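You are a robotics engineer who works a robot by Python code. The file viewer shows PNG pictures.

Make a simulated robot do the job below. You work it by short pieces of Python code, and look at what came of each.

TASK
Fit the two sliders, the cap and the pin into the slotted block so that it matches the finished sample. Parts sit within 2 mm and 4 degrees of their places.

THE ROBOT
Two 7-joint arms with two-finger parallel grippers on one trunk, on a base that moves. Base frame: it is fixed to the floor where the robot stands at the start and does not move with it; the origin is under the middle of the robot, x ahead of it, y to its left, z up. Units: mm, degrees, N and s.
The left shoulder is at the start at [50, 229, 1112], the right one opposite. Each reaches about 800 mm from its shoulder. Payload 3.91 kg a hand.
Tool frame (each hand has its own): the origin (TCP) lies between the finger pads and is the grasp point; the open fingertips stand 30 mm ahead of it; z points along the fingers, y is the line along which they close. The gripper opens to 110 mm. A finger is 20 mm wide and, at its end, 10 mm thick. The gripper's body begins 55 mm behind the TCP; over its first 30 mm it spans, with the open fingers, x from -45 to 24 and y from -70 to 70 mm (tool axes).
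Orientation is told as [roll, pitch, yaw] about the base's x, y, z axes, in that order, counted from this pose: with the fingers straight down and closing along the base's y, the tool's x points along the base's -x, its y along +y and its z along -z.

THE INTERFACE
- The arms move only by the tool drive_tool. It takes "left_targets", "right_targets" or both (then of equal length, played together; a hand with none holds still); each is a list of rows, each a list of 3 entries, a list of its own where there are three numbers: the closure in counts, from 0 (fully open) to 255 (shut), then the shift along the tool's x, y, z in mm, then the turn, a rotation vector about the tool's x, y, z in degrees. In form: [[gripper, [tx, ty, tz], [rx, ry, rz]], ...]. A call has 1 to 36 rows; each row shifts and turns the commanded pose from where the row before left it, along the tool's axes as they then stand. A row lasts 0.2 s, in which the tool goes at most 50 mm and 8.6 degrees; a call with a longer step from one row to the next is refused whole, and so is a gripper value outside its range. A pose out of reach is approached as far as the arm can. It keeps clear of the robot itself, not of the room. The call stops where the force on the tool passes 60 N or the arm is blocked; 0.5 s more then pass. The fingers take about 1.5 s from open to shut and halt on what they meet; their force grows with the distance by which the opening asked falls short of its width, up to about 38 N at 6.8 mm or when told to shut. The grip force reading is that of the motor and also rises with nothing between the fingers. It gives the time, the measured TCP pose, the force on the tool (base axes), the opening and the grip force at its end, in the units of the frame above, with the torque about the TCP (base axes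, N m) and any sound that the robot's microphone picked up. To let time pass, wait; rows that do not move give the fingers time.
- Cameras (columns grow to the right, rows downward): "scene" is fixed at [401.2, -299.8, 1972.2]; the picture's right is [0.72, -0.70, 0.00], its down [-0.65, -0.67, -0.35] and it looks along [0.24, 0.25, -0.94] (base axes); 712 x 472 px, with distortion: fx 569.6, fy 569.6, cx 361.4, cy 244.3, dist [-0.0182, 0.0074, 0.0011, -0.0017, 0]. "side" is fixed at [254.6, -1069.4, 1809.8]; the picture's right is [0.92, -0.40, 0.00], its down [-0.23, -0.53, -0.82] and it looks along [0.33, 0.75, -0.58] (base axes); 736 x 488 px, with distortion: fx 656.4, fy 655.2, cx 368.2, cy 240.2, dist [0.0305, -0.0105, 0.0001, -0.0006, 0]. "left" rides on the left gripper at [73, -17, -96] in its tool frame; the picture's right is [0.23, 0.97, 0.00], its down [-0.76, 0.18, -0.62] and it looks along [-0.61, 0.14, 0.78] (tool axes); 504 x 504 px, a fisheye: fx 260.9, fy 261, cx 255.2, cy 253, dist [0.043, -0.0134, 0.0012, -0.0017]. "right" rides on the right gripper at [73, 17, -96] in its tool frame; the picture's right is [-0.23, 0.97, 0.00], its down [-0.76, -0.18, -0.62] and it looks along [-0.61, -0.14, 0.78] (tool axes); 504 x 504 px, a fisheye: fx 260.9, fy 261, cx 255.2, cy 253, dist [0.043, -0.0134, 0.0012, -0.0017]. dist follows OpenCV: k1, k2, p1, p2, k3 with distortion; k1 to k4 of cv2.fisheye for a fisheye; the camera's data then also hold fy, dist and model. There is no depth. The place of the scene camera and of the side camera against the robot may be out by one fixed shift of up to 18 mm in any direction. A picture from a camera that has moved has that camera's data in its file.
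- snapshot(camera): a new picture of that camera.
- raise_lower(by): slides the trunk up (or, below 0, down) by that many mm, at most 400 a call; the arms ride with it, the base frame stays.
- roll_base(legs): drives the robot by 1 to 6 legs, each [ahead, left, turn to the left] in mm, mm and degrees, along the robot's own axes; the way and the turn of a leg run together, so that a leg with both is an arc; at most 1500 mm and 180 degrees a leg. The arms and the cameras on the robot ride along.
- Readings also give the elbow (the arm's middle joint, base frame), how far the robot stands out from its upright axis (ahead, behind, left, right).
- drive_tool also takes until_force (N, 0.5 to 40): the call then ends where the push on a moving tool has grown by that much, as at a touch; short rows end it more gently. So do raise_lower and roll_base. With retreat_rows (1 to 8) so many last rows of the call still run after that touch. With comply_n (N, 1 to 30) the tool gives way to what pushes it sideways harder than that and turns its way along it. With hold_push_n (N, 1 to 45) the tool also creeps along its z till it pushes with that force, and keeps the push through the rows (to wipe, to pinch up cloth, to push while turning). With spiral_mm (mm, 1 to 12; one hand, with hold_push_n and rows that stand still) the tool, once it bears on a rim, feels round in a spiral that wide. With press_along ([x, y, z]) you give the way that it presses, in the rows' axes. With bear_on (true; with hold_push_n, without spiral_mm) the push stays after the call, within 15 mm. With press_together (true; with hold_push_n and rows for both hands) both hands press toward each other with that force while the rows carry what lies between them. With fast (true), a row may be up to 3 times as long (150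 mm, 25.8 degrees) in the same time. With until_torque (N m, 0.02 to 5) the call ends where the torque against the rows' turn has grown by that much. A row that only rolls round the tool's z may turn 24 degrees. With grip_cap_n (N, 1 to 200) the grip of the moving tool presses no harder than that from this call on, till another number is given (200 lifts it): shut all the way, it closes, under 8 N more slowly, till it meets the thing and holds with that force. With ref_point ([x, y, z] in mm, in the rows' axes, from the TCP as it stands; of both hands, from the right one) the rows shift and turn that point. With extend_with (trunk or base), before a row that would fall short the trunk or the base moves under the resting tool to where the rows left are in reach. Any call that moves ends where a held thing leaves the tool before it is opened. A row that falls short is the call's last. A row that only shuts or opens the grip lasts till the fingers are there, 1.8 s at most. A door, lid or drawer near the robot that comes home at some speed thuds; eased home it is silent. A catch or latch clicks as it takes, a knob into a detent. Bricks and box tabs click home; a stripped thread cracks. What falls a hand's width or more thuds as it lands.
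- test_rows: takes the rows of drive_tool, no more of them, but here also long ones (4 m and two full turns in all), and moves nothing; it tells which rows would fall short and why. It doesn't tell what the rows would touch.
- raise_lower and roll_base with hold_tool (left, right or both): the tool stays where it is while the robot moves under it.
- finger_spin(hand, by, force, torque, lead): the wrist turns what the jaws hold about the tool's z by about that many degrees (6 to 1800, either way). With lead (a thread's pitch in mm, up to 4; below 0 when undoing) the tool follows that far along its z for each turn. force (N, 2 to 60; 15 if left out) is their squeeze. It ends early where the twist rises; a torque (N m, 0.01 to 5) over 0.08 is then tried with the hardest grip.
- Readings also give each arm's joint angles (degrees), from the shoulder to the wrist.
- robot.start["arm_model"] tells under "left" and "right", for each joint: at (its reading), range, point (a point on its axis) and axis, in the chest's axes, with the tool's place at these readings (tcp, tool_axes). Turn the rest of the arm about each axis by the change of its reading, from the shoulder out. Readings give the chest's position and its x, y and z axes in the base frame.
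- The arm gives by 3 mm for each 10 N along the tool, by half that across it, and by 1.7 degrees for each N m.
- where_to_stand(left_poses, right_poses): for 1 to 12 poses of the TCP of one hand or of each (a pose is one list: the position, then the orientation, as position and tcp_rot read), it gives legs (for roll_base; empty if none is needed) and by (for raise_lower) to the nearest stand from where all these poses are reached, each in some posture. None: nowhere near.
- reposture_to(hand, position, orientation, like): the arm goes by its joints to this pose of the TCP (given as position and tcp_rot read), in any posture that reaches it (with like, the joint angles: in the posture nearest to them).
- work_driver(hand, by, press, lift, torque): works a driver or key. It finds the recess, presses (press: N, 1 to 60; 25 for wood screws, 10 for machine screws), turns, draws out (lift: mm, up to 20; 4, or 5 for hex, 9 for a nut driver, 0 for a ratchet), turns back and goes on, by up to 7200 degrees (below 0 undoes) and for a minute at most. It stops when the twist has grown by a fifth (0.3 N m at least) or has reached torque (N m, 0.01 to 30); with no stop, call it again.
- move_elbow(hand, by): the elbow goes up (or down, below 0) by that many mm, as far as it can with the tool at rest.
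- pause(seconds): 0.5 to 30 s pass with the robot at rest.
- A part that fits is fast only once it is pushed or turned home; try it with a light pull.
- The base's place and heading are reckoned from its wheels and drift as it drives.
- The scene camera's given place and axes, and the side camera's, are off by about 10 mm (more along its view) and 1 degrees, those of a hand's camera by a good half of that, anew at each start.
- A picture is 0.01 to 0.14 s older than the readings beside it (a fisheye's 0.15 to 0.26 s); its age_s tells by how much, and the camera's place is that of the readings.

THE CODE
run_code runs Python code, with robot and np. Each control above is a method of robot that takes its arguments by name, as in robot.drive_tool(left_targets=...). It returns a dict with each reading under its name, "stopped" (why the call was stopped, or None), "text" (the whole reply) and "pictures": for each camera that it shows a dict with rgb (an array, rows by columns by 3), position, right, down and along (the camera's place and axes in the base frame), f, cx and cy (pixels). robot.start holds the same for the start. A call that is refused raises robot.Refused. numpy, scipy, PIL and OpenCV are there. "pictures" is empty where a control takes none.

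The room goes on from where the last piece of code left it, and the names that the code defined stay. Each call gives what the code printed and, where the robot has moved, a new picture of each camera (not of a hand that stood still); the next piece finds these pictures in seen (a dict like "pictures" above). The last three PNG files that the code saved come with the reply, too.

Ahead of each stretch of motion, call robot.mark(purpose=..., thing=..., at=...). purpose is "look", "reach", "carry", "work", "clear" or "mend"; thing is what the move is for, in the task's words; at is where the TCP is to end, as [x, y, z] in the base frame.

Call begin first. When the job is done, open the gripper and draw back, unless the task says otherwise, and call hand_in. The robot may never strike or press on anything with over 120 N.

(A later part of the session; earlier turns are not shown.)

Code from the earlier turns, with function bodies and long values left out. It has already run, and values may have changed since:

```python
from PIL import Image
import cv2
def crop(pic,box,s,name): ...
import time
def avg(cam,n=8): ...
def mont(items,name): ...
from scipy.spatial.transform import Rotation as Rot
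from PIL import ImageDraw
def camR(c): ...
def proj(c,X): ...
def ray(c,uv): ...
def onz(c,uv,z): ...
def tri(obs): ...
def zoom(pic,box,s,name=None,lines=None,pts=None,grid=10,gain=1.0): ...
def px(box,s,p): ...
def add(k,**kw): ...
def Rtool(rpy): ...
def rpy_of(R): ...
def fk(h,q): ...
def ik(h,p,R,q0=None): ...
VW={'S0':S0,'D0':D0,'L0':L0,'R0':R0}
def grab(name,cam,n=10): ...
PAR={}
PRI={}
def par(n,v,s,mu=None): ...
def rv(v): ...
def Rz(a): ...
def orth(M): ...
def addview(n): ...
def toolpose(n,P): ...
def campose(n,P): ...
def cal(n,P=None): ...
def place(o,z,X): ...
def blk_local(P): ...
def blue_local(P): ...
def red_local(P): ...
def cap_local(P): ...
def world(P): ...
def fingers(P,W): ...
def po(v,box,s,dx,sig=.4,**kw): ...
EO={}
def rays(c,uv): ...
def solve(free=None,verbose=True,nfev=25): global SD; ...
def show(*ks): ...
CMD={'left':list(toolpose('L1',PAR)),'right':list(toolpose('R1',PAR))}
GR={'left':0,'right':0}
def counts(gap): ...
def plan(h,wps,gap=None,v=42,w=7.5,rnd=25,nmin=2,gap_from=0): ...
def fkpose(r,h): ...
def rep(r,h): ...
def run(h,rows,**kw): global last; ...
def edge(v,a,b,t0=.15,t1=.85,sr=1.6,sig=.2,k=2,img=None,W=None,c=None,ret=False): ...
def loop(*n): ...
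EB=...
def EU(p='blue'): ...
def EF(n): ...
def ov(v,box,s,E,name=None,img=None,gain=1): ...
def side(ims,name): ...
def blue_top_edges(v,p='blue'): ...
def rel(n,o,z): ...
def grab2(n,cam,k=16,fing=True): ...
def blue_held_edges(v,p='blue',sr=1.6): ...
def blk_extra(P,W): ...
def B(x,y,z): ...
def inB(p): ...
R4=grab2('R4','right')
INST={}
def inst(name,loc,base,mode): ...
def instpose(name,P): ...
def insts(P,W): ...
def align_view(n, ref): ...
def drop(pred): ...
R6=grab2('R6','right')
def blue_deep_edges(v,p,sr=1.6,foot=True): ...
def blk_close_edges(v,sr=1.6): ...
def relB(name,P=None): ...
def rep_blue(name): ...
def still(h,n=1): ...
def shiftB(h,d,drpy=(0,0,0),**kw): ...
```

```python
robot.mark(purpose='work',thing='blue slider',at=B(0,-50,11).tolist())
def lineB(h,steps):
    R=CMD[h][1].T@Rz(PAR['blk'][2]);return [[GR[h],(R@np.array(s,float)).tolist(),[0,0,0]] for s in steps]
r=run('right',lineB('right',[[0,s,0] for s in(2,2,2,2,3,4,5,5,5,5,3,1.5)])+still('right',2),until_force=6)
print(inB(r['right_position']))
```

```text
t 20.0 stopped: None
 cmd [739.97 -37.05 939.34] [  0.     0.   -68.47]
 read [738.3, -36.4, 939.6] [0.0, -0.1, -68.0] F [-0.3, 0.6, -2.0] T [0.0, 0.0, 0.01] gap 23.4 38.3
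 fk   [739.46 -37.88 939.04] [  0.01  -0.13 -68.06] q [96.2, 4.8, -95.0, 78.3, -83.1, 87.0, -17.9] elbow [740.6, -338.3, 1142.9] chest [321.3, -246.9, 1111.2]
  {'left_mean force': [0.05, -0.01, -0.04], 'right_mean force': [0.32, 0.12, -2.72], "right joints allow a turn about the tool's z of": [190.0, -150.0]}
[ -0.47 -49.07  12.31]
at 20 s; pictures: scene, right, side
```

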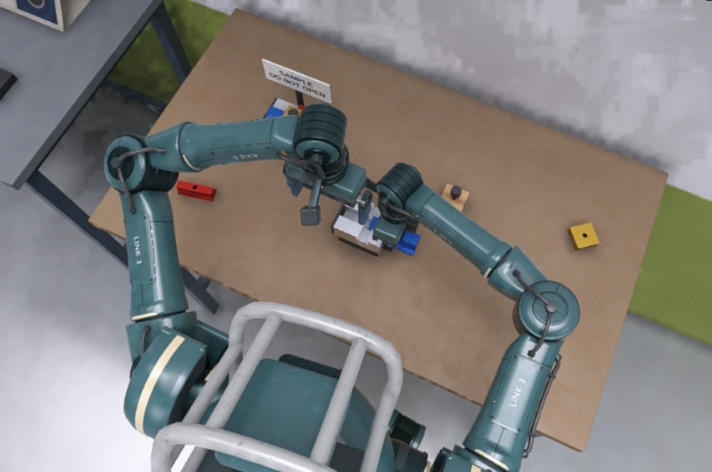

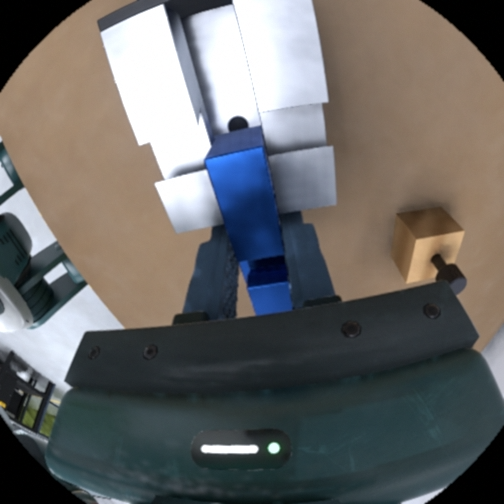

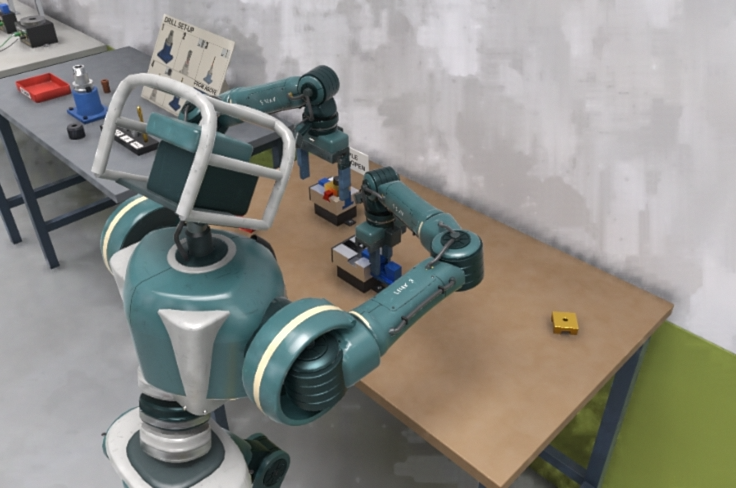

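```python
R10=grab2('R10','right');L10=grab2('L10','left',40,fing=False);align_view('L10','L9')
def rect(v,fn,ur,vr,s=10,img=None):
    u,w=np.meshgrid(np.arange(*ur,1/s),np.arange(*vr,1/s));X=fn(u.ravel(),w.ravel());p=proj(cal(v),X).astype(np.float32)
    return cv2.remap(VW[v]['rgb'] if img is None else img,p[:,0].reshape(u.shape),p[:,1].reshape(u.shape),cv2.INTER_CUBIC)
ims=[]
for v,sg in(('L10',1),('L10',-1),('R1',1),('R1',-1),('R6',-1)):
    pt,Rt=toolpose(v,PAR);g=VW[v][VW[v]['cam']+'_gap']/2+.5
    a=rect(v,lambda u,w:np.c_[u,np.ones_like(u)*g*sg,w]@Rt.T+pt,(-14,14),(-40,34)).astype(float)
    m=np.median(a);a=np.clip((a-m*.4)/(m*1.6)*255,0,255).astype(np.uint8);im=Image.fromarray(a);d=ImageDraw.Draw(im)
    for z in range(-30,31,10):d.line([(0,(z+40)*10),(20,(z+40)*10)],fill='red');d.text((0,(z+40)*10),str(z),fill='red')
    ims.append(im)
side(ims,'a.png')
side([zoom(R4,(210,190,310,325),7,gain=1.8),zoom(R6,(290,180,385,310),7,gain=1.5)],'b.png')
```

```text
at 20 s; pictures: a.png, b.png
```

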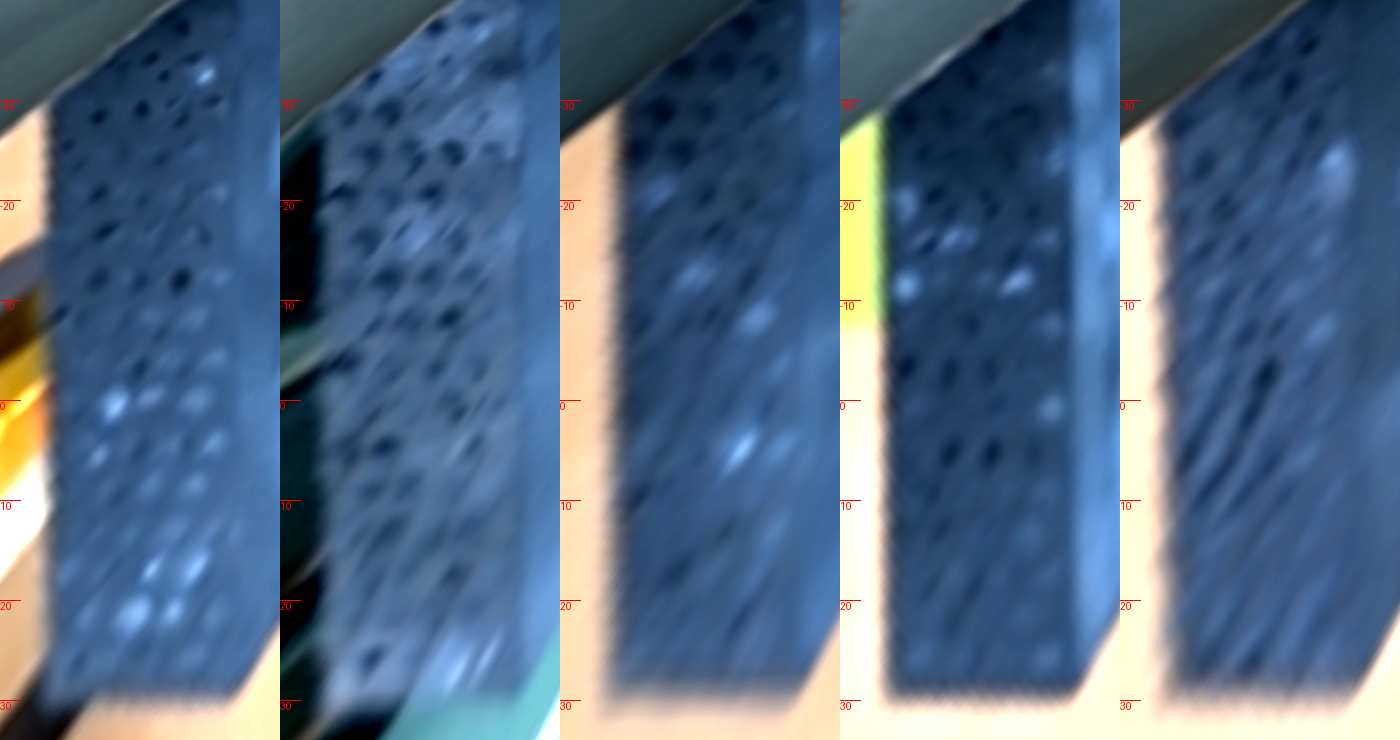

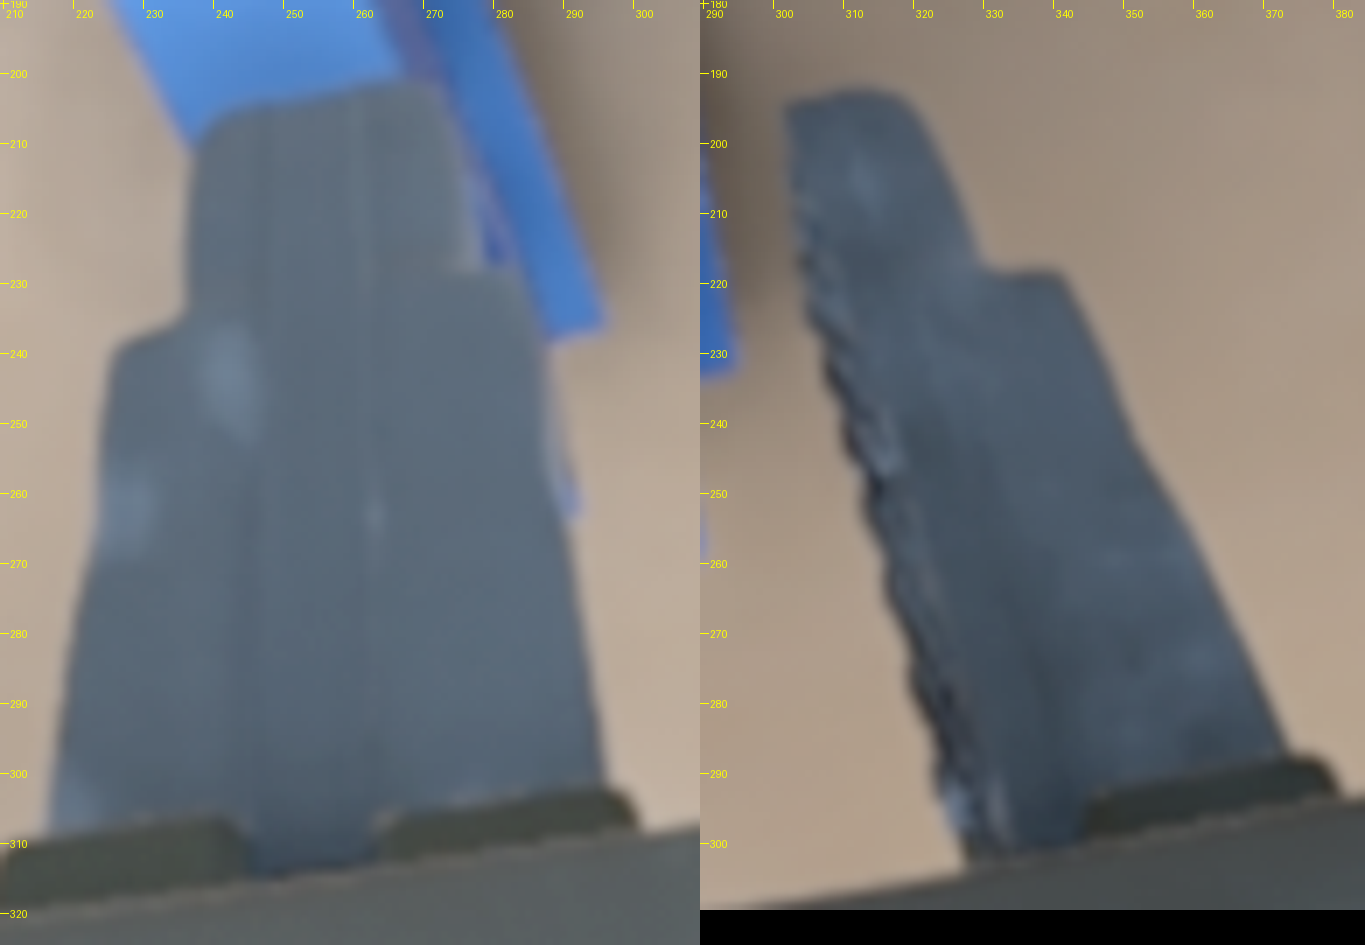

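```python
def pad(a,b):
    n=max(len(a),len(b));f=lambda x:x+[[x[-1][0],[0,0,0],[0,0,0]]]*(n-len(x));return f(a),f(b)
gr=place(PAR['red'],PAR['tz'][0],[-2,0,21.4+30+22]);yl=PAR['red'][2]+180;print(gr,yl)
CMD['left'][0]=toolpose('L9',PAR)[0]
rl_=still('left',2)+plan('left',[(gr+[5,-15,50],yl),(gr,yl)],gap=42,rnd=60,v=45,w=8.2)+still('left',1)
go=counts(44)
back=shiftB('right',[0,-68,0],v=16)
rr_=[[go,[0,0,0],[0,0,0]]]*2+[[go,t,w] for g,t,w in back]+[[go,[0,0,0],[0,0,0]]]+[[255,[0,0,0],[0,0,0]]]
rl_,rr_=pad(rl_,rr_)
print(len(rl_),len(back),robot.test_rows(left_targets=rl_,right_targets=rr_)['text'])
robot.mark(purpose='reach',thing='tail of the blue slider (right hand), red slider (left hand)',at=B(0,-118,11).tolist())
r=run(('left','right'),(rl_,rr_))
```

```text
[523.63 344.74 921.57] 122.99372204788622
19 7 every row is in reach
t 25.2 stopped: None
 cmd [523.63 344.74 921.57] [ -0.     0.   122.99]
 read [522.8, 345.3, 921.9] [0.1, 0.1, 123.1] F [0.7, 0.2, 0.3] T [-0.03, 0.01, 0.0] gap 109.8 0.1
 fk   [522.34 344.51 921.54] [  0.19   0.03 123.07] q [102.1, 83.4, -103.3, 97.8, -88.7, 88.7, -63.7] elbow [228.5, 290.0, 1120.8] chest [321.1, -247.0, 1111.8]
  {"left joints allow a turn about the tool's z of": [100.0, -230.0], "right joints allow a turn about the tool's z of": [190.0, -150.0]}
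t 25.2 stopped: None
 cmd [ 764.58 -100.44  939.34] [  0.     0.   -68.47]
 read [762.6, -101.7, 940.0] [-0.1, -0.1, -68.6] F [-0.5, 0.1, -0.2] T [0.0, -0.04, 0.01] gap 0.2 29.9
 fk   [ 763.24 -102.92  938.91] [ -0.07  -0.11 -68.6 ] q [96.6, 17.1, -95.5, 89.0, -83.6, 86.7, -19.0] elbow [758.1, -403.1, 1144.7] chest [321.1, -247.0, 1111.8]
  {"left joints allow a turn about the tool's z of": [100.0, -230.0], "right joints allow a turn about the tool's z of": [190.0, -150.0]}
at 25 s; pictures: scene, right, left, side
```

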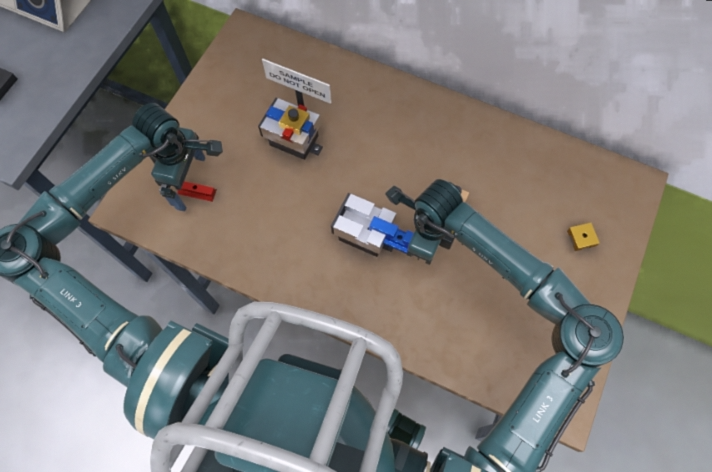

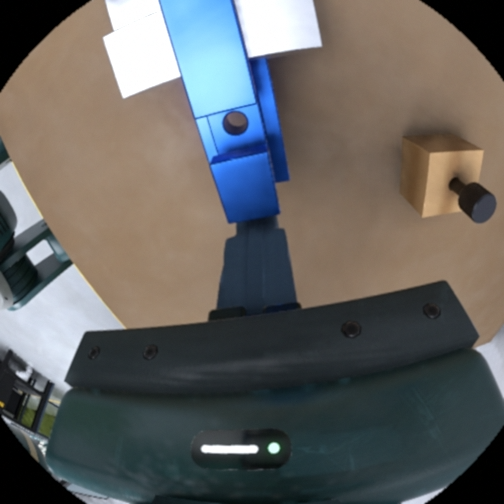

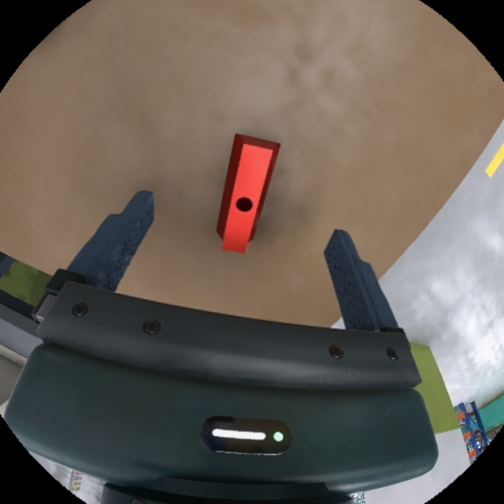

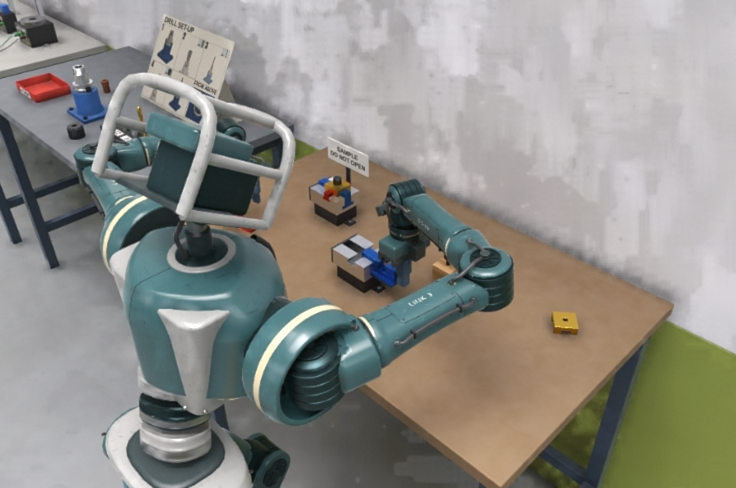

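```python
def settle(rows,n=2):return rows+[[rows[-1][0],[0,0,0],[0,0,0]] for i in range(n)]
R11=grab2('R11','right');L11=grab2('L11','left',30)
par('blue11',[0,-64,-32.8,2,0,90],[.5,2,1.5,1.5,.5,1]);inst('blue11',blue_local,'blue','blk')
def circ(p,R,r,n=16):
    a=np.linspace(0,2*np.pi,n+1);X=np.array(p)+(np.c_[np.cos(a),np.sin(a),0*a]*r)@R.T;return list(zip(X[:-1],X[1:]))
ov('R11',(90,0,340,240),4,EU('blue11')+EB+EF('R11'),'a.png');ov('R11',(170,80,310,240),7,[],'b.png')
def ER(p='red'):return loop(*[p+k for k in('_tnl','_tnr','_tfr','_tfl')])+loop(*[p+k for k in('_bl','_br','_bfr','_bfl')])
side([ov('L11',(205,120,295,265),7,[]),ov('L11',(205,120,295,265),7,ER())],'c.png')
```

```text
at 25 s; pictures: a.png, b.png, c.png
```

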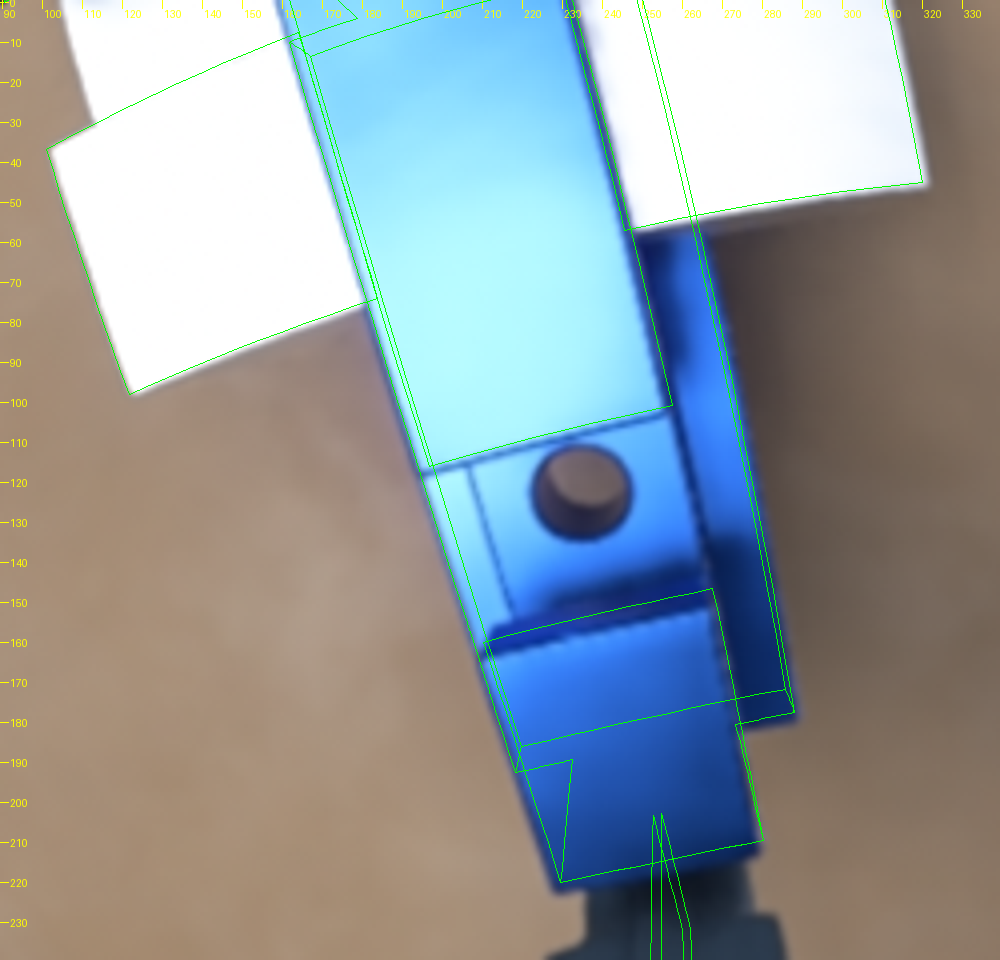

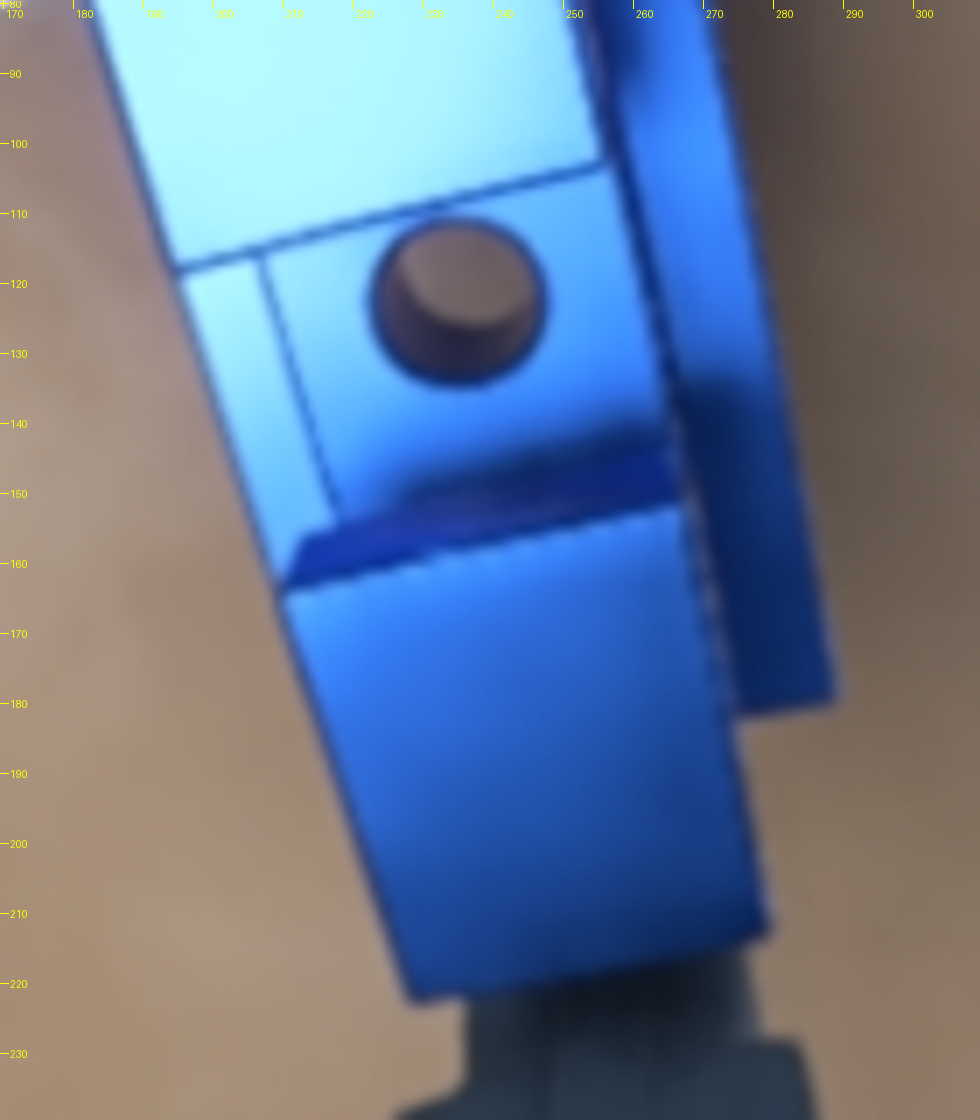

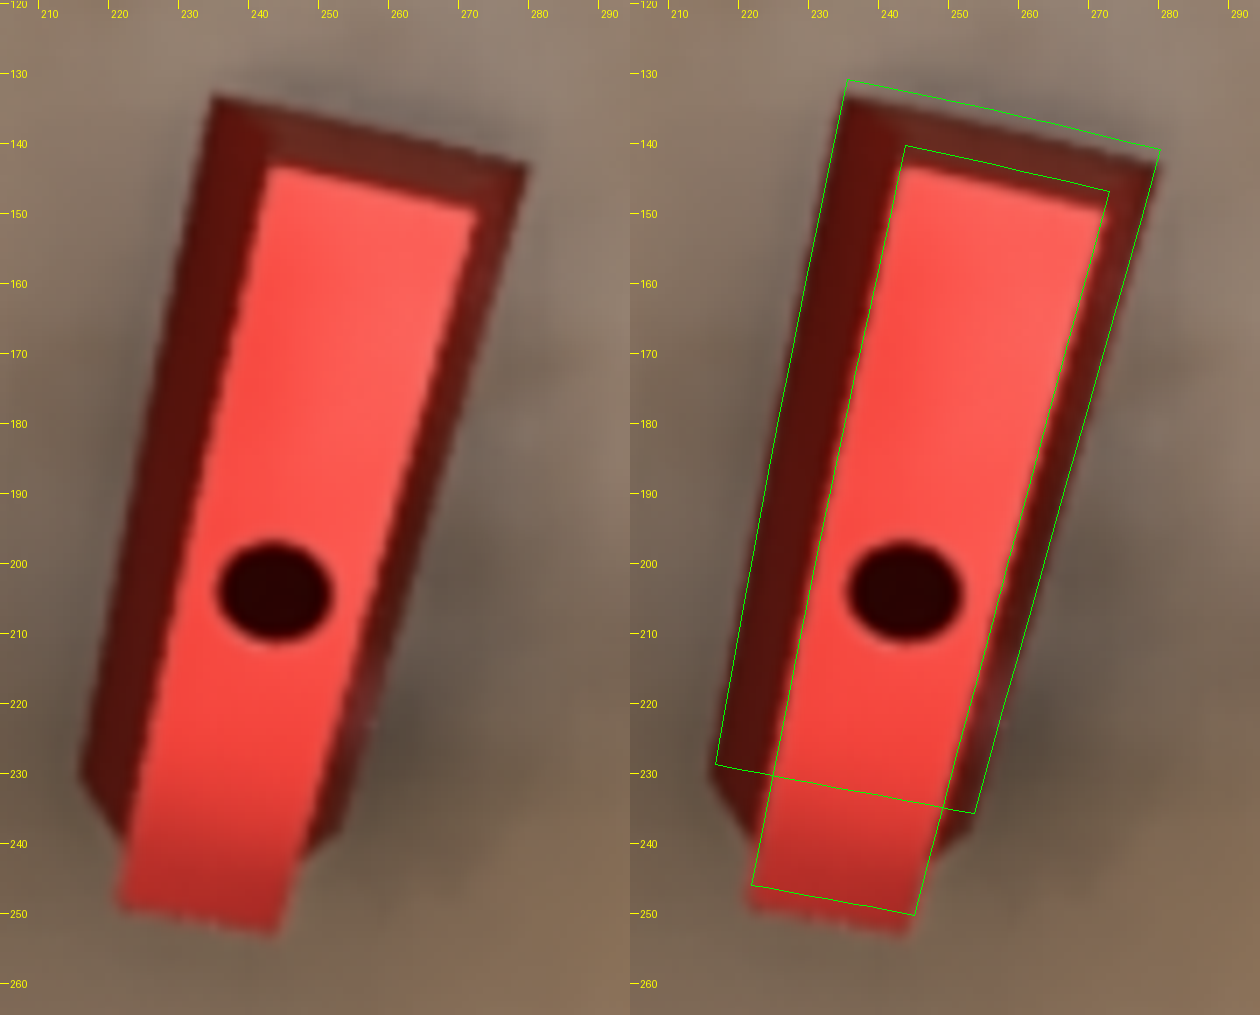

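```python
for a,b in(('blk_near_open','blk_ni_open'),('blk_fi_open','blk_far_open'),('blk_near_open','blk_near_g2')):edge('R11',a,b,sr=2,sig=.3)
edge('R11','blk_far_open','blk_far_g2',.1,.5,sr=2.5,sig=.3);solve(['v_R11'],False);e=inB(toolpose('R11',PAR)[0]);print(e)
del INST['blue11'],PAR['blue11']
robot.mark(purpose='work',thing='blue slider',at=B(0,-47,11).tolist())
st=[[-e[0]/2,3,0],[-e[0]/2,4,0]]+[[0,5,0]]*12+[[0,3,0]]+[[0,1.5,0]]*5
r=run('right',lineB('right',st),until_force=7)
print(inB(r['right_position']))
R12=grab2('R12','right');print(inB(toolpose('R12',PAR)[0]))
par('blueH',[0,.3,-32,0,0,90],[.5,2,.3,.2,.2,.7]);inst('blueH',blue_local,'blue','blk')
ov('R12',(90,0,350,240),4,EU('blueH')+EB,'a.png')
```

```text
[  -1.36 -118.74   11.61]
t 29.5 stopped: stopped in row 19 (right hand): the force on the tool changed by as much as was asked; the commanded pose now lies on the row's line, as far along as the tool got
 cmd [738.9 -35.1 938.4] [ -0.1  -0.1 -68.6]
 read [738.9, -35.1, 938.4] [-0.1, -0.1, -68.6] F [-0.5, -2.2, 0.1] T [-0.01, 0.0, 0.0] gap 0.2 29.8
 fk   [739.5  -36.56 938.74] [ -0.08  -0.15 -68.62] q [95.9, 4.5, -94.8, 77.8, -83.3, 87.2, -17.5] elbow [740.2, -336.0, 1138.9] chest [321.2, -247.1, 1111.7]
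  {"right joints allow a turn about the tool's z of": [190.0, -150.0], 'stopped in row 19 (right hand)': "the force on the tool changed by as much as was asked; the commanded pose now lies on the row's line, as far along as the tool got"}
[  0.56 -48.08  11.11]
[  1.06 -47.77  10.95]
at 29 s; pictures: scene, right, side, a.png
```

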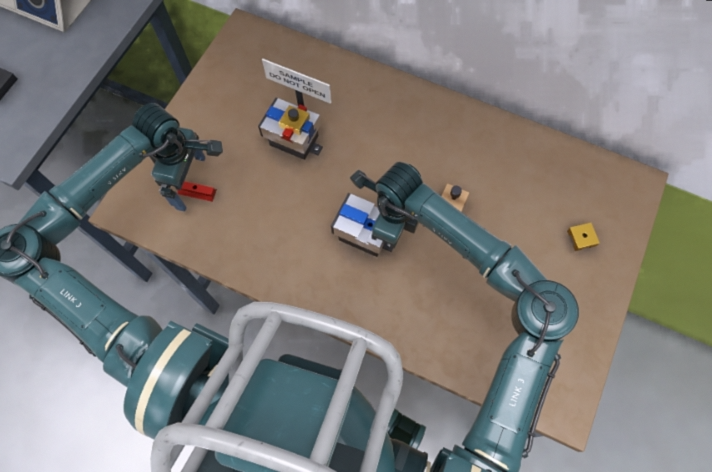

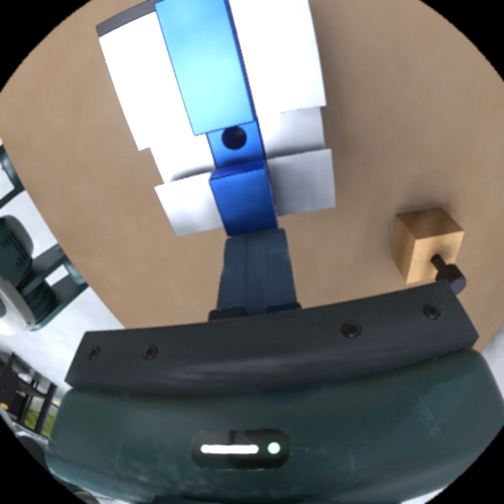

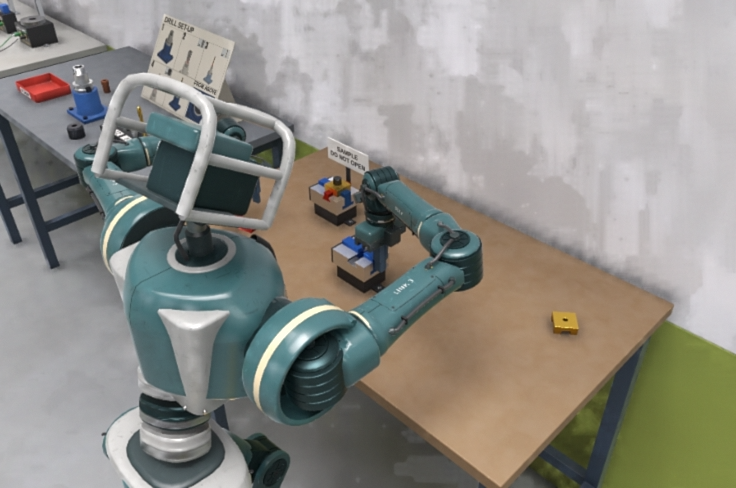

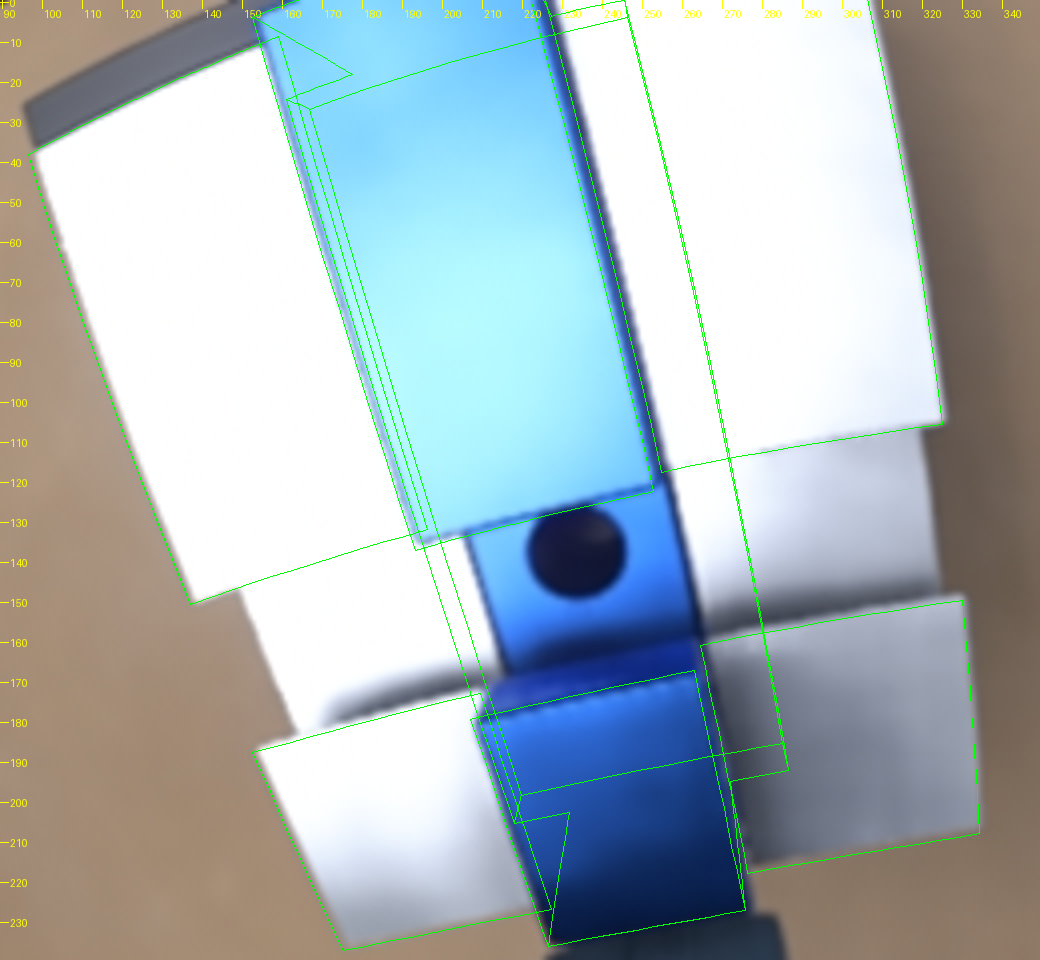

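```python
def blk_top_edges(v,sr=1.6,lst=None):
    kw=dict(sr=sr,W=world(PAR),c=cal(v),sig=.3)
    for a,b,t0,t1,k in lst or [('near_open','ni_open',.1,.6,2),('far_open','fi_open',.1,.6,2),('near_open','near_g2',.15,.85,2),('far_open','far_g2',.15,.85,2),('near_g1','near_stop',.1,.9,3),('far_g1','far_stop',.1,.75,3),('near_stop','ni_stop',.1,.7,2),('near_g1','ni_g1',.03,.16,1),('far_g2','fi_g2',.2,.7,2),('near_g2','ni_g2',.03,.14,1),('far_g1','fi_g1',.02,.07,1)]:edge(v,'blk_'+a,'blk_'+b,t0,t1,k=k,**kw)
for v in('R10','R12'):blk_top_edges(v,3.5);solve(['v_'+v],False);blk_top_edges(v)
for k in list(EO):
    if ('_n1_' in k[1] and '_n1_' in k[2]) or ('_n2_' in k[1] and '_n2_' in k[2]):del EO[k]
for a,b in(('t_n1_l','t_n1_r'),('t_n2_l','t_n2_r')):edge('R12','blueH_'+a,'blueH_'+b,.15,.7,sr=3)
edge('R12','blueH_t_near_l','blueH_t_n1_l',.4,.9,sr=2)
for a,b in ER():
    if (a,b)!=('red_bfl','red_bl'):edge('L11',a,b,sr=3.5 if (a,b) in(('red_tnr','red_tfr'),('red_tfl','red_tnl'),('red_br','red_bfr')) else 1.6)
solve(['v_L11','red','redd'],False)
for a,b in ER():
    if (a,b)!=('red_bfl','red_bl'):edge('L11',a,b,k=3)
po('L11',(205,120,295,265),7,0,red_hole=(275,592))
for s in '+-':edge('L11','L11_n'+s,'L11_f'+s)
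for v in('L1','S0','D0'):
    for a,b in(('red_tfl','red_tfr'),('red_bl','red_br'),('red_tnl','red_tfl')):edge(v,a,b,.2,.8,sr=1.2,sig=.25)
t=time.time();solve();print(time.time()-t);show('m_left','tz','blk','blkd','blued','blueH','red','redd','v_L11');print(rel('L11',PAR['red'],PAR['tz'][0]),inB(toolpose('R12',PAR)[0]))
```

```text
no edge L11 L11_n+ L11_f+
no edge L11 L11_n- L11_f-
D0 pts rms 0.23 []
D0 edges rms 0.15 []
D1 pts rms 0.39 []
D9 edges rms 0.17 []
L0 pts rms 0.30 []
L0 edges rms 0.08 []
L1 pts rms 0.37 []
L1 edges rms 0.14 []
L11 pts rms 0.13 []
L11 edges rms 0.09 []
L4 edges rms 0.13 []
L6 edges rms 0.11 []
L8 edges rms 0.13 []
L9 edges rms 0.11 []
R0 pts rms 0.26 []
R1 pts rms 0.32 []
R1 edges rms 0.21 [('sl_bn', 'sl_bf', [0.6])]
R10 edges rms 0.13 []
R11 edges rms 0.05 []
R12 edges rms 0.13 []
R2 pts rms 0.30 []
R2 edges rms 0.19 []
R3 edges rms 0.18 []
R4 pts rms 0.23 []
R4 edges rms 0.08 []
R6 pts rms 0.37 []
R6 edges rms 0.20 []
R7 edges rms 0.30 [('blue3_t_near_r', 'blue3_t_n1_r', [-0.7, 0.1, 0.1])]
R8 pts rms 0.35 []
R8 edges rms 0.30 [('blue8_t_near_r', 'blue8_t_n1_r', [0.4, -1.2, 0.2])]
R9 edges rms 0.33 [('blue9_t_near_l', 'blue9_t_n1_l', [0.5, -1.0, -0.1]), ('blue9_t_near_r', 'blue9_t_n1_r', [-1.0, 0.3]), ('blue9_t_n2_l', 'blue9_t_far_l', [0.4, 0.6])]
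S0 pts rms 0.22 []
S0 edges rms 0.14 []
S1 pts rms 0.30 []
S9 edges rms 0.28 []
6.012944221496582
m_left [ 7.88  5.48 -4.73 -0.07  0.13  0.15] +- [0.39 0.35 0.5  0.17 0.21 0.08]
tz [848.64] +- [0.53]
blk [721.11   9.79  21.24] +- [0.28 0.28 0.07]
blkd [40.19 38.18 62.23 12.1   9.28 79.03 31.85 12.1 ] +- [0.07 0.08 0.11 0.05 0.03 0.32 0.49 0.21]
blued [61.4  37.64 11.4  19.49  9.66 41.12  8.84 19.32] +- [0.22 0.23 0.04 0.05 0.06 0.25 0.27 1.07]
blueH [ -0.2    0.02 -31.88  -0.02   0.02  89.93] +- [0.22 0.19 0.3  0.19 0.2  0.33]
red [524.46 344.06 -57.16] +- [0.57 0.65 0.16]
redd [39.64  8.82 15.32 21.22] +- [0.16 0.06 0.08 0.28]
v_L11 [ 0.62  0.03 -1.37  0.03 -0.    0.01] +- [0.55 0.57 0.51 0.09 0.09 0.09]
(array([-1.43, -0.94, 71.98]), array([  0.17,   0.02, 180.17])) [  0.58 -48.06  11.3 ]
at 29 s; pictures: none, as the robot has not moved
```

```python
CMD['right']=list(toolpose('R12',PAR))
e,a=rel('L11',PAR['red'],PAR['tz'][0]);d=Rz(PAR['red'][2])@(np.array([-2.5,0,41.1])-e)
gc=place(PAR['cap'],PAR['tz'][0],[0,0,18+30+24]);print(gc,PAR['cap'])
rr_=settle(plan('right',[(B(0,-85,16),-68.6),(gc+[-25,20,45],PAR['cap'][2]-180),(gc,PAR['cap'][2]-180)],gap=72,gap_from=3,rnd=30),1)
dn=plan('left',[(CMD['left'][0]+d,[-.1,0,122.85])],gap=36,v=8)
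rl_=still('left',len(rr_)-len(dn)-1)+settle(dn,1)+[[255,[0,0,0],[0,0,0]]]
rl_,rr_=pad(rl_,rr_)
print(len(rl_),robot.test_rows(left_targets=rl_,right_targets=rr_)['text'])
robot.mark(purpose='reach',thing='red slider (left hand), cap (right hand)',at=(CMD['left'][0]+d).tolist())
r=run(('left','right'),(rl_,rr_),grip_cap_n=20)
R13=grab2('R13','right');L13=grab2('L13','left',30)
print(rel('L13',PAR['red'],PAR['tz'][0]))
def EC(p='cap'):return loop(*[f'{p}_{i}' for i in '1234'])+[(f'{p}_{a}',f'{p}_{b}') for a,b in loop('1','b1','w1','wt1','wt4','w4','b4','4')]
side([ov('L13',(190,120,310,290),6,[]),ov('L13',(190,120,310,290),6,ER()+EF('L13'))],'a.png')
side([ov('R13',(190,140,330,260),6,[]),ov('R13',(190,140,330,260),6,EC())],'b.png')
```

```text
[1041.37 -301.6   920.64] [1041.37 -301.6   149.98]
15 every row is in reach
t 34.9 stopped: None
 cmd [523.84 346.15 890.69] [ -0.1    0.   122.85]
 read [522.1, 345.8, 890.6] [0.2, -0.2, 123.0] F [-0.3, -0.1, -0.4] T [0.04, -0.03, 0.03] gap 17.4 18.4
 fk   [522.95 344.97 891.43] [  0.14  -0.05 122.93] q [98.4, 83.0, -104.7, 97.4, -89.8, 83.7, -63.8] elbow [231.4, 289.9, 1114.9] chest [321.1, -247.0, 1111.8]
  {'left_mean force': [0.16, 0.09, -0.05], 'right_mean force': [0.09, 0.13, -0.13], "left joints allow a turn about the tool's z of": [100.0, -230.0], "right joints allow a turn about the tool's z of": [300.0, -40.0]}
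t 34.9 stopped: None
 cmd [1041.37 -301.6   920.64] [  0.     0.   -30.02]
 read [1041.9, -302.2, 921.9] [-0.1, -0.3, -29.7] F [0.2, 0.4, -0.1] T [0.0, 0.01, 0.02] gap 72.2 0.2
 fk   [1043.09 -303.02  921.52] [ -0.12  -0.23 -29.83] q [90.5, 15.9, -93.6, 16.8, -86.8, 89.4, -128.3] elbow [756.5, -394.6, 1113.3] chest [321.1, -247.0, 1111.8]
  {'left_mean force': [0.16, 0.09, -0.05], 'right_mean force': [0.09, 0.13, -0.13], "left joints allow a turn about the tool's z of": [100.0, -230.0], "right joints allow a turn about the tool's z of": [300.0, -40.0]}
(array([-2.84, -1.12, 42.25]), array([  0.07,   0.03, 180.13]))
at 35 s; pictures: scene, right, left, side, a.png, b.png
```

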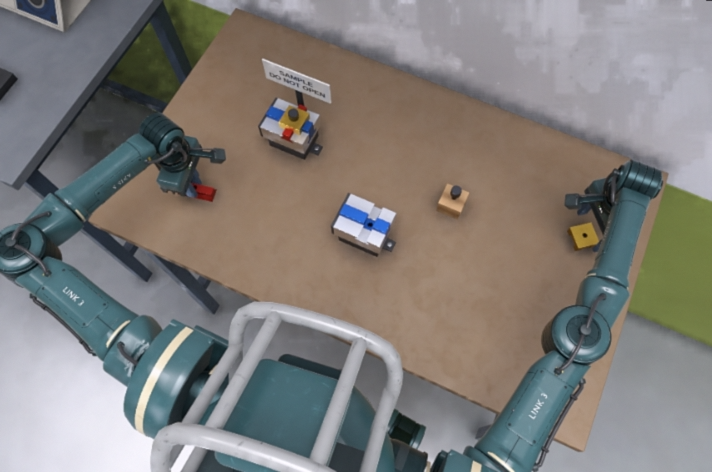

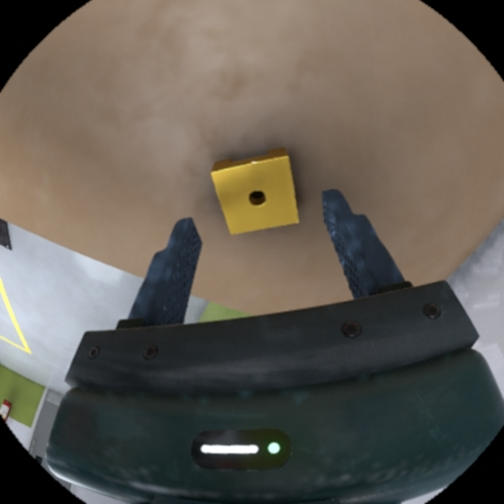

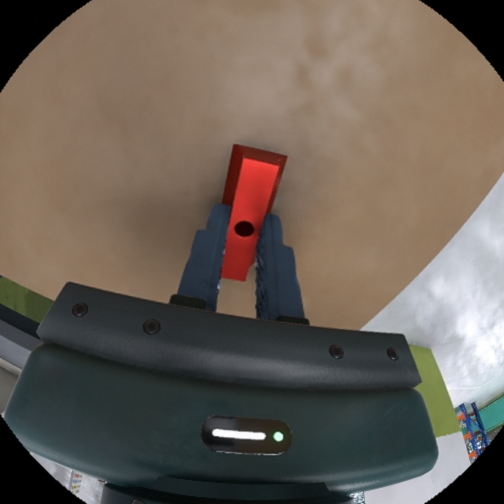

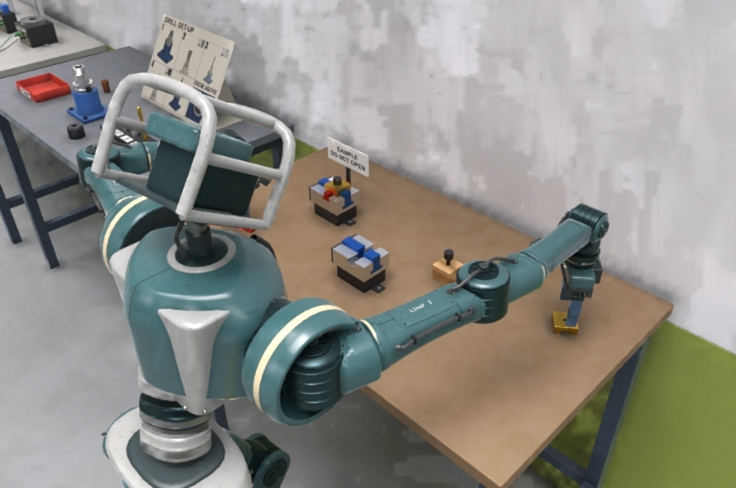

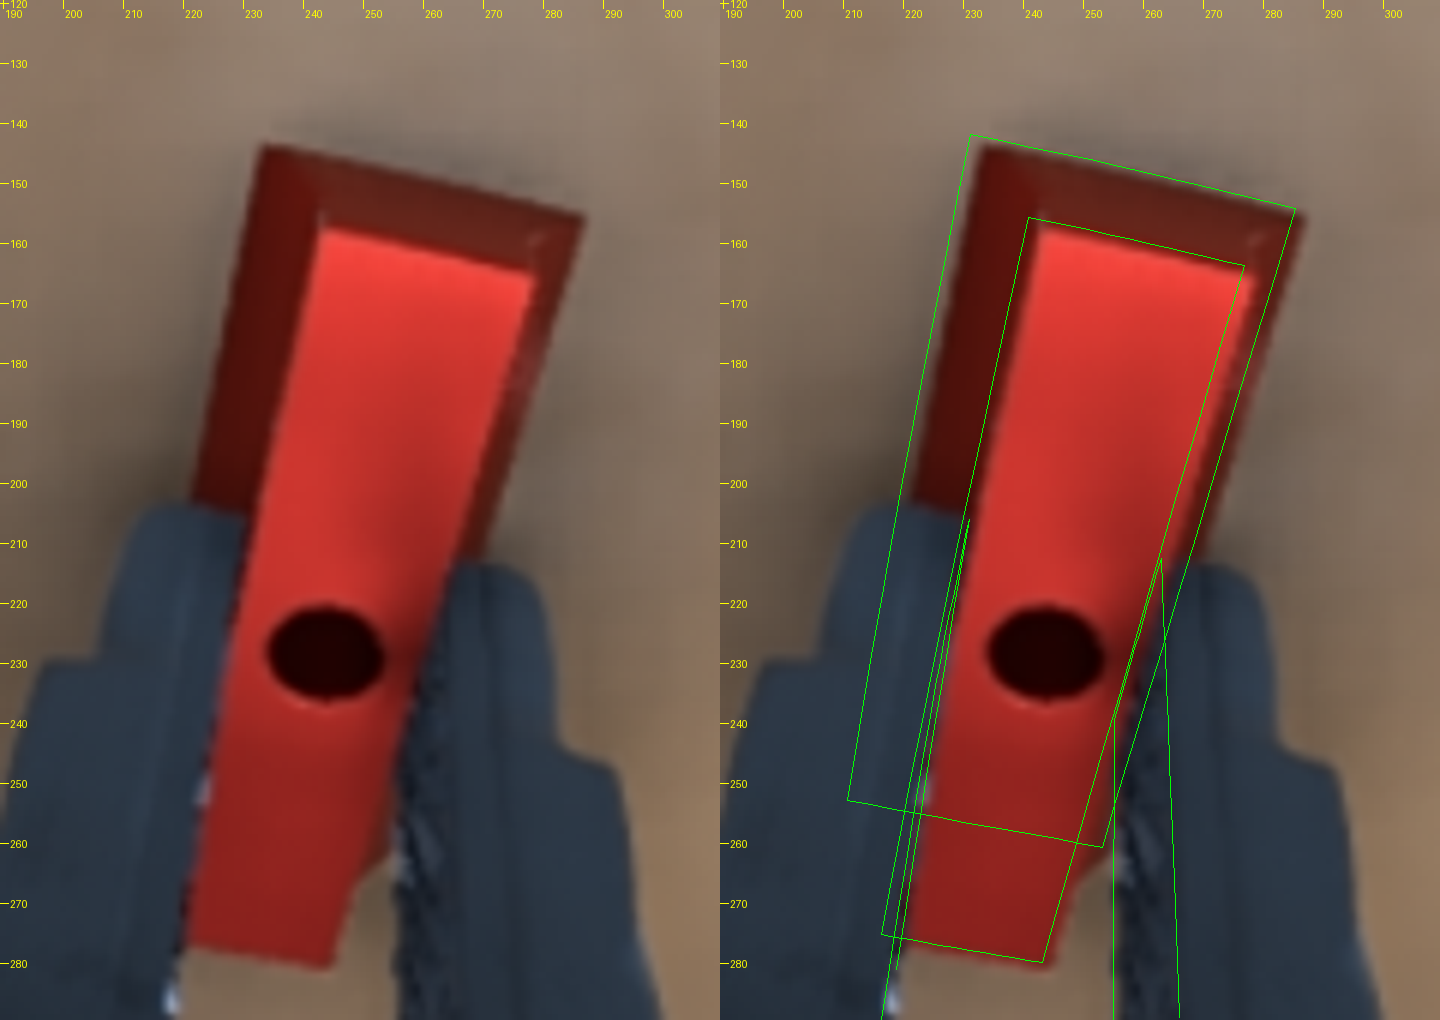

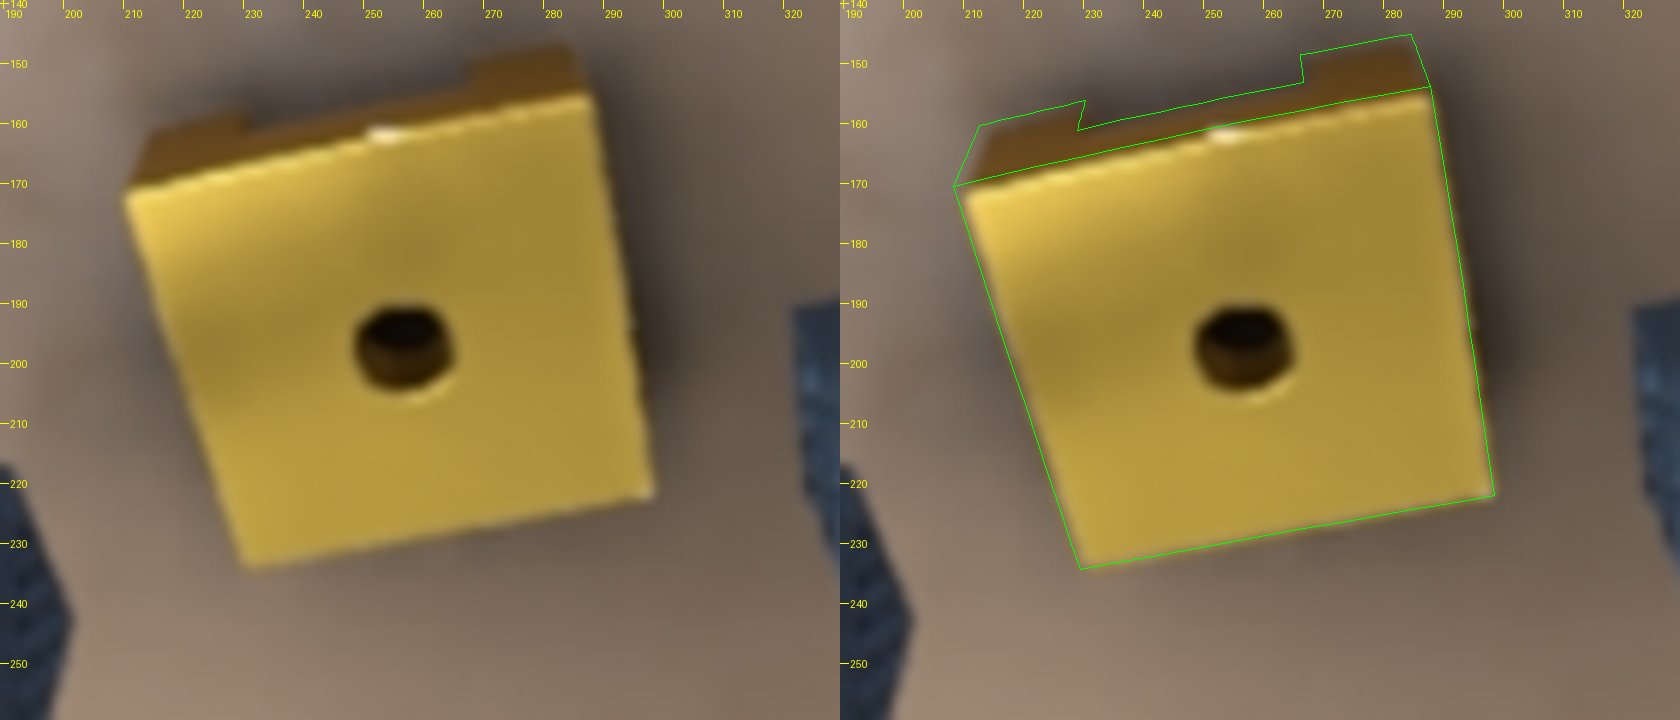

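```python
o=PAR['red'].copy();o[:2]+=(Rz(o[2])@[-.7,-1.1,0])[:2];par('red2',o,[1,1,1]);inst('red2',red_local,'red','table')
def red_edges(v,p,sr=1.6,base=True):
    kw=dict(sr=sr,W=world(PAR),c=cal(v))
    edge(v,p+'_tnr',p+'_tfr',**kw);edge(v,p+'_tfl',p+'_tnl',**kw);edge(v,p+'_tnr',p+'_tnl',.05,.6,k=3,**kw);edge(v,p+'_tfr',p+'_tfl',.05,.6,k=3,**kw);edge(v,p+'_tnl',p+'_tnr',.02,.12,k=1,**kw)
    edge(v,p+'_br',p+'_bl',.1,.35,**kw);edge(v,p+'_bfr',p+'_bfl',.1,.35,**kw)
    if base:edge(v,p+'_br',p+'_bfr',**kw)
red_edges('L13','red2');solve(['red2','v_L13'],False);red_edges('L13','red2');solve(['red2','v_L13','redd','red','v_L11'],False);show('redd')
e,a=rel('L13',PAR['red2'],PAR['tz'][0]);print(e,a)
off=toolpose('L13',PAR)[0]-CMD['left'][0];print(off)
yaw=rpy_of(CMD['left'][1])[2]+PAR['blk'][2]-PAR['red2'][2];zt=-11.5+e[2];p0=CMD['left'][0]
tg=B(-40.1-12-39.5+e[0],e[1],zt)-off
rows=settle(plan('left',[(p0+[0,0,24],122.85),(B(-112,110,zt-25),yaw-20),(B(-115,0,zt)-off,yaw),(tg,yaw)],rnd=30,v=42,w=8),2)
print(len(rows),robot.test_rows(left_targets=rows)['text'])
robot.mark(purpose='carry',thing='red slider',at=tg.tolist())
r=run('left',rows)
L14=grab2('L14','left',30);S14=grab('S14','scene',3);D14=grab('D14','side',3)
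par('red14',[*e,0,0,0],[1,.5,1,1,1.5,.7]);inst('red14',red_local,'red','L14')
ov('L14',(150,0,400,290),4,ER('red14')+EB,'a.png')
```

```text
redd [39.61  8.79 15.34 21.45] +- [0.11 0.04 0.05 0.2 ]
[-2.48 -0.05 41.8 ] [  0.05  -0.03 180.24]
[-1.93 -0.22 -0.24]
15 every row is in reach
t 38.0 stopped: None
 cmd [635.38 -24.13 958.21] [   0.      0.   -158.64]
 read [633.8, -22.9, 960.0] [0.1, -0.1, -158.6] F [-0.3, 0.4, -1.0] T [-0.01, 0.02, -0.04] gap 17.6 18.7
 fk   [634.48 -24.5  959.2 ] [   0.03   -0.16 -158.58] q [103.7, 34.6, -97.8, 117.4, -79.8, 84.9, 82.0] elbow [470.5, 225.4, 1171.3] chest [321.2, -247.1, 1111.9]
  {'left_mean force': [0.69, -0.01, -0.92], 'right_mean force': [0.37, -0.15, -0.01], "left joints allow a turn about the tool's z of": [250.0, -90.0]}
at 38 s; pictures: scene, left, side, a.png
```

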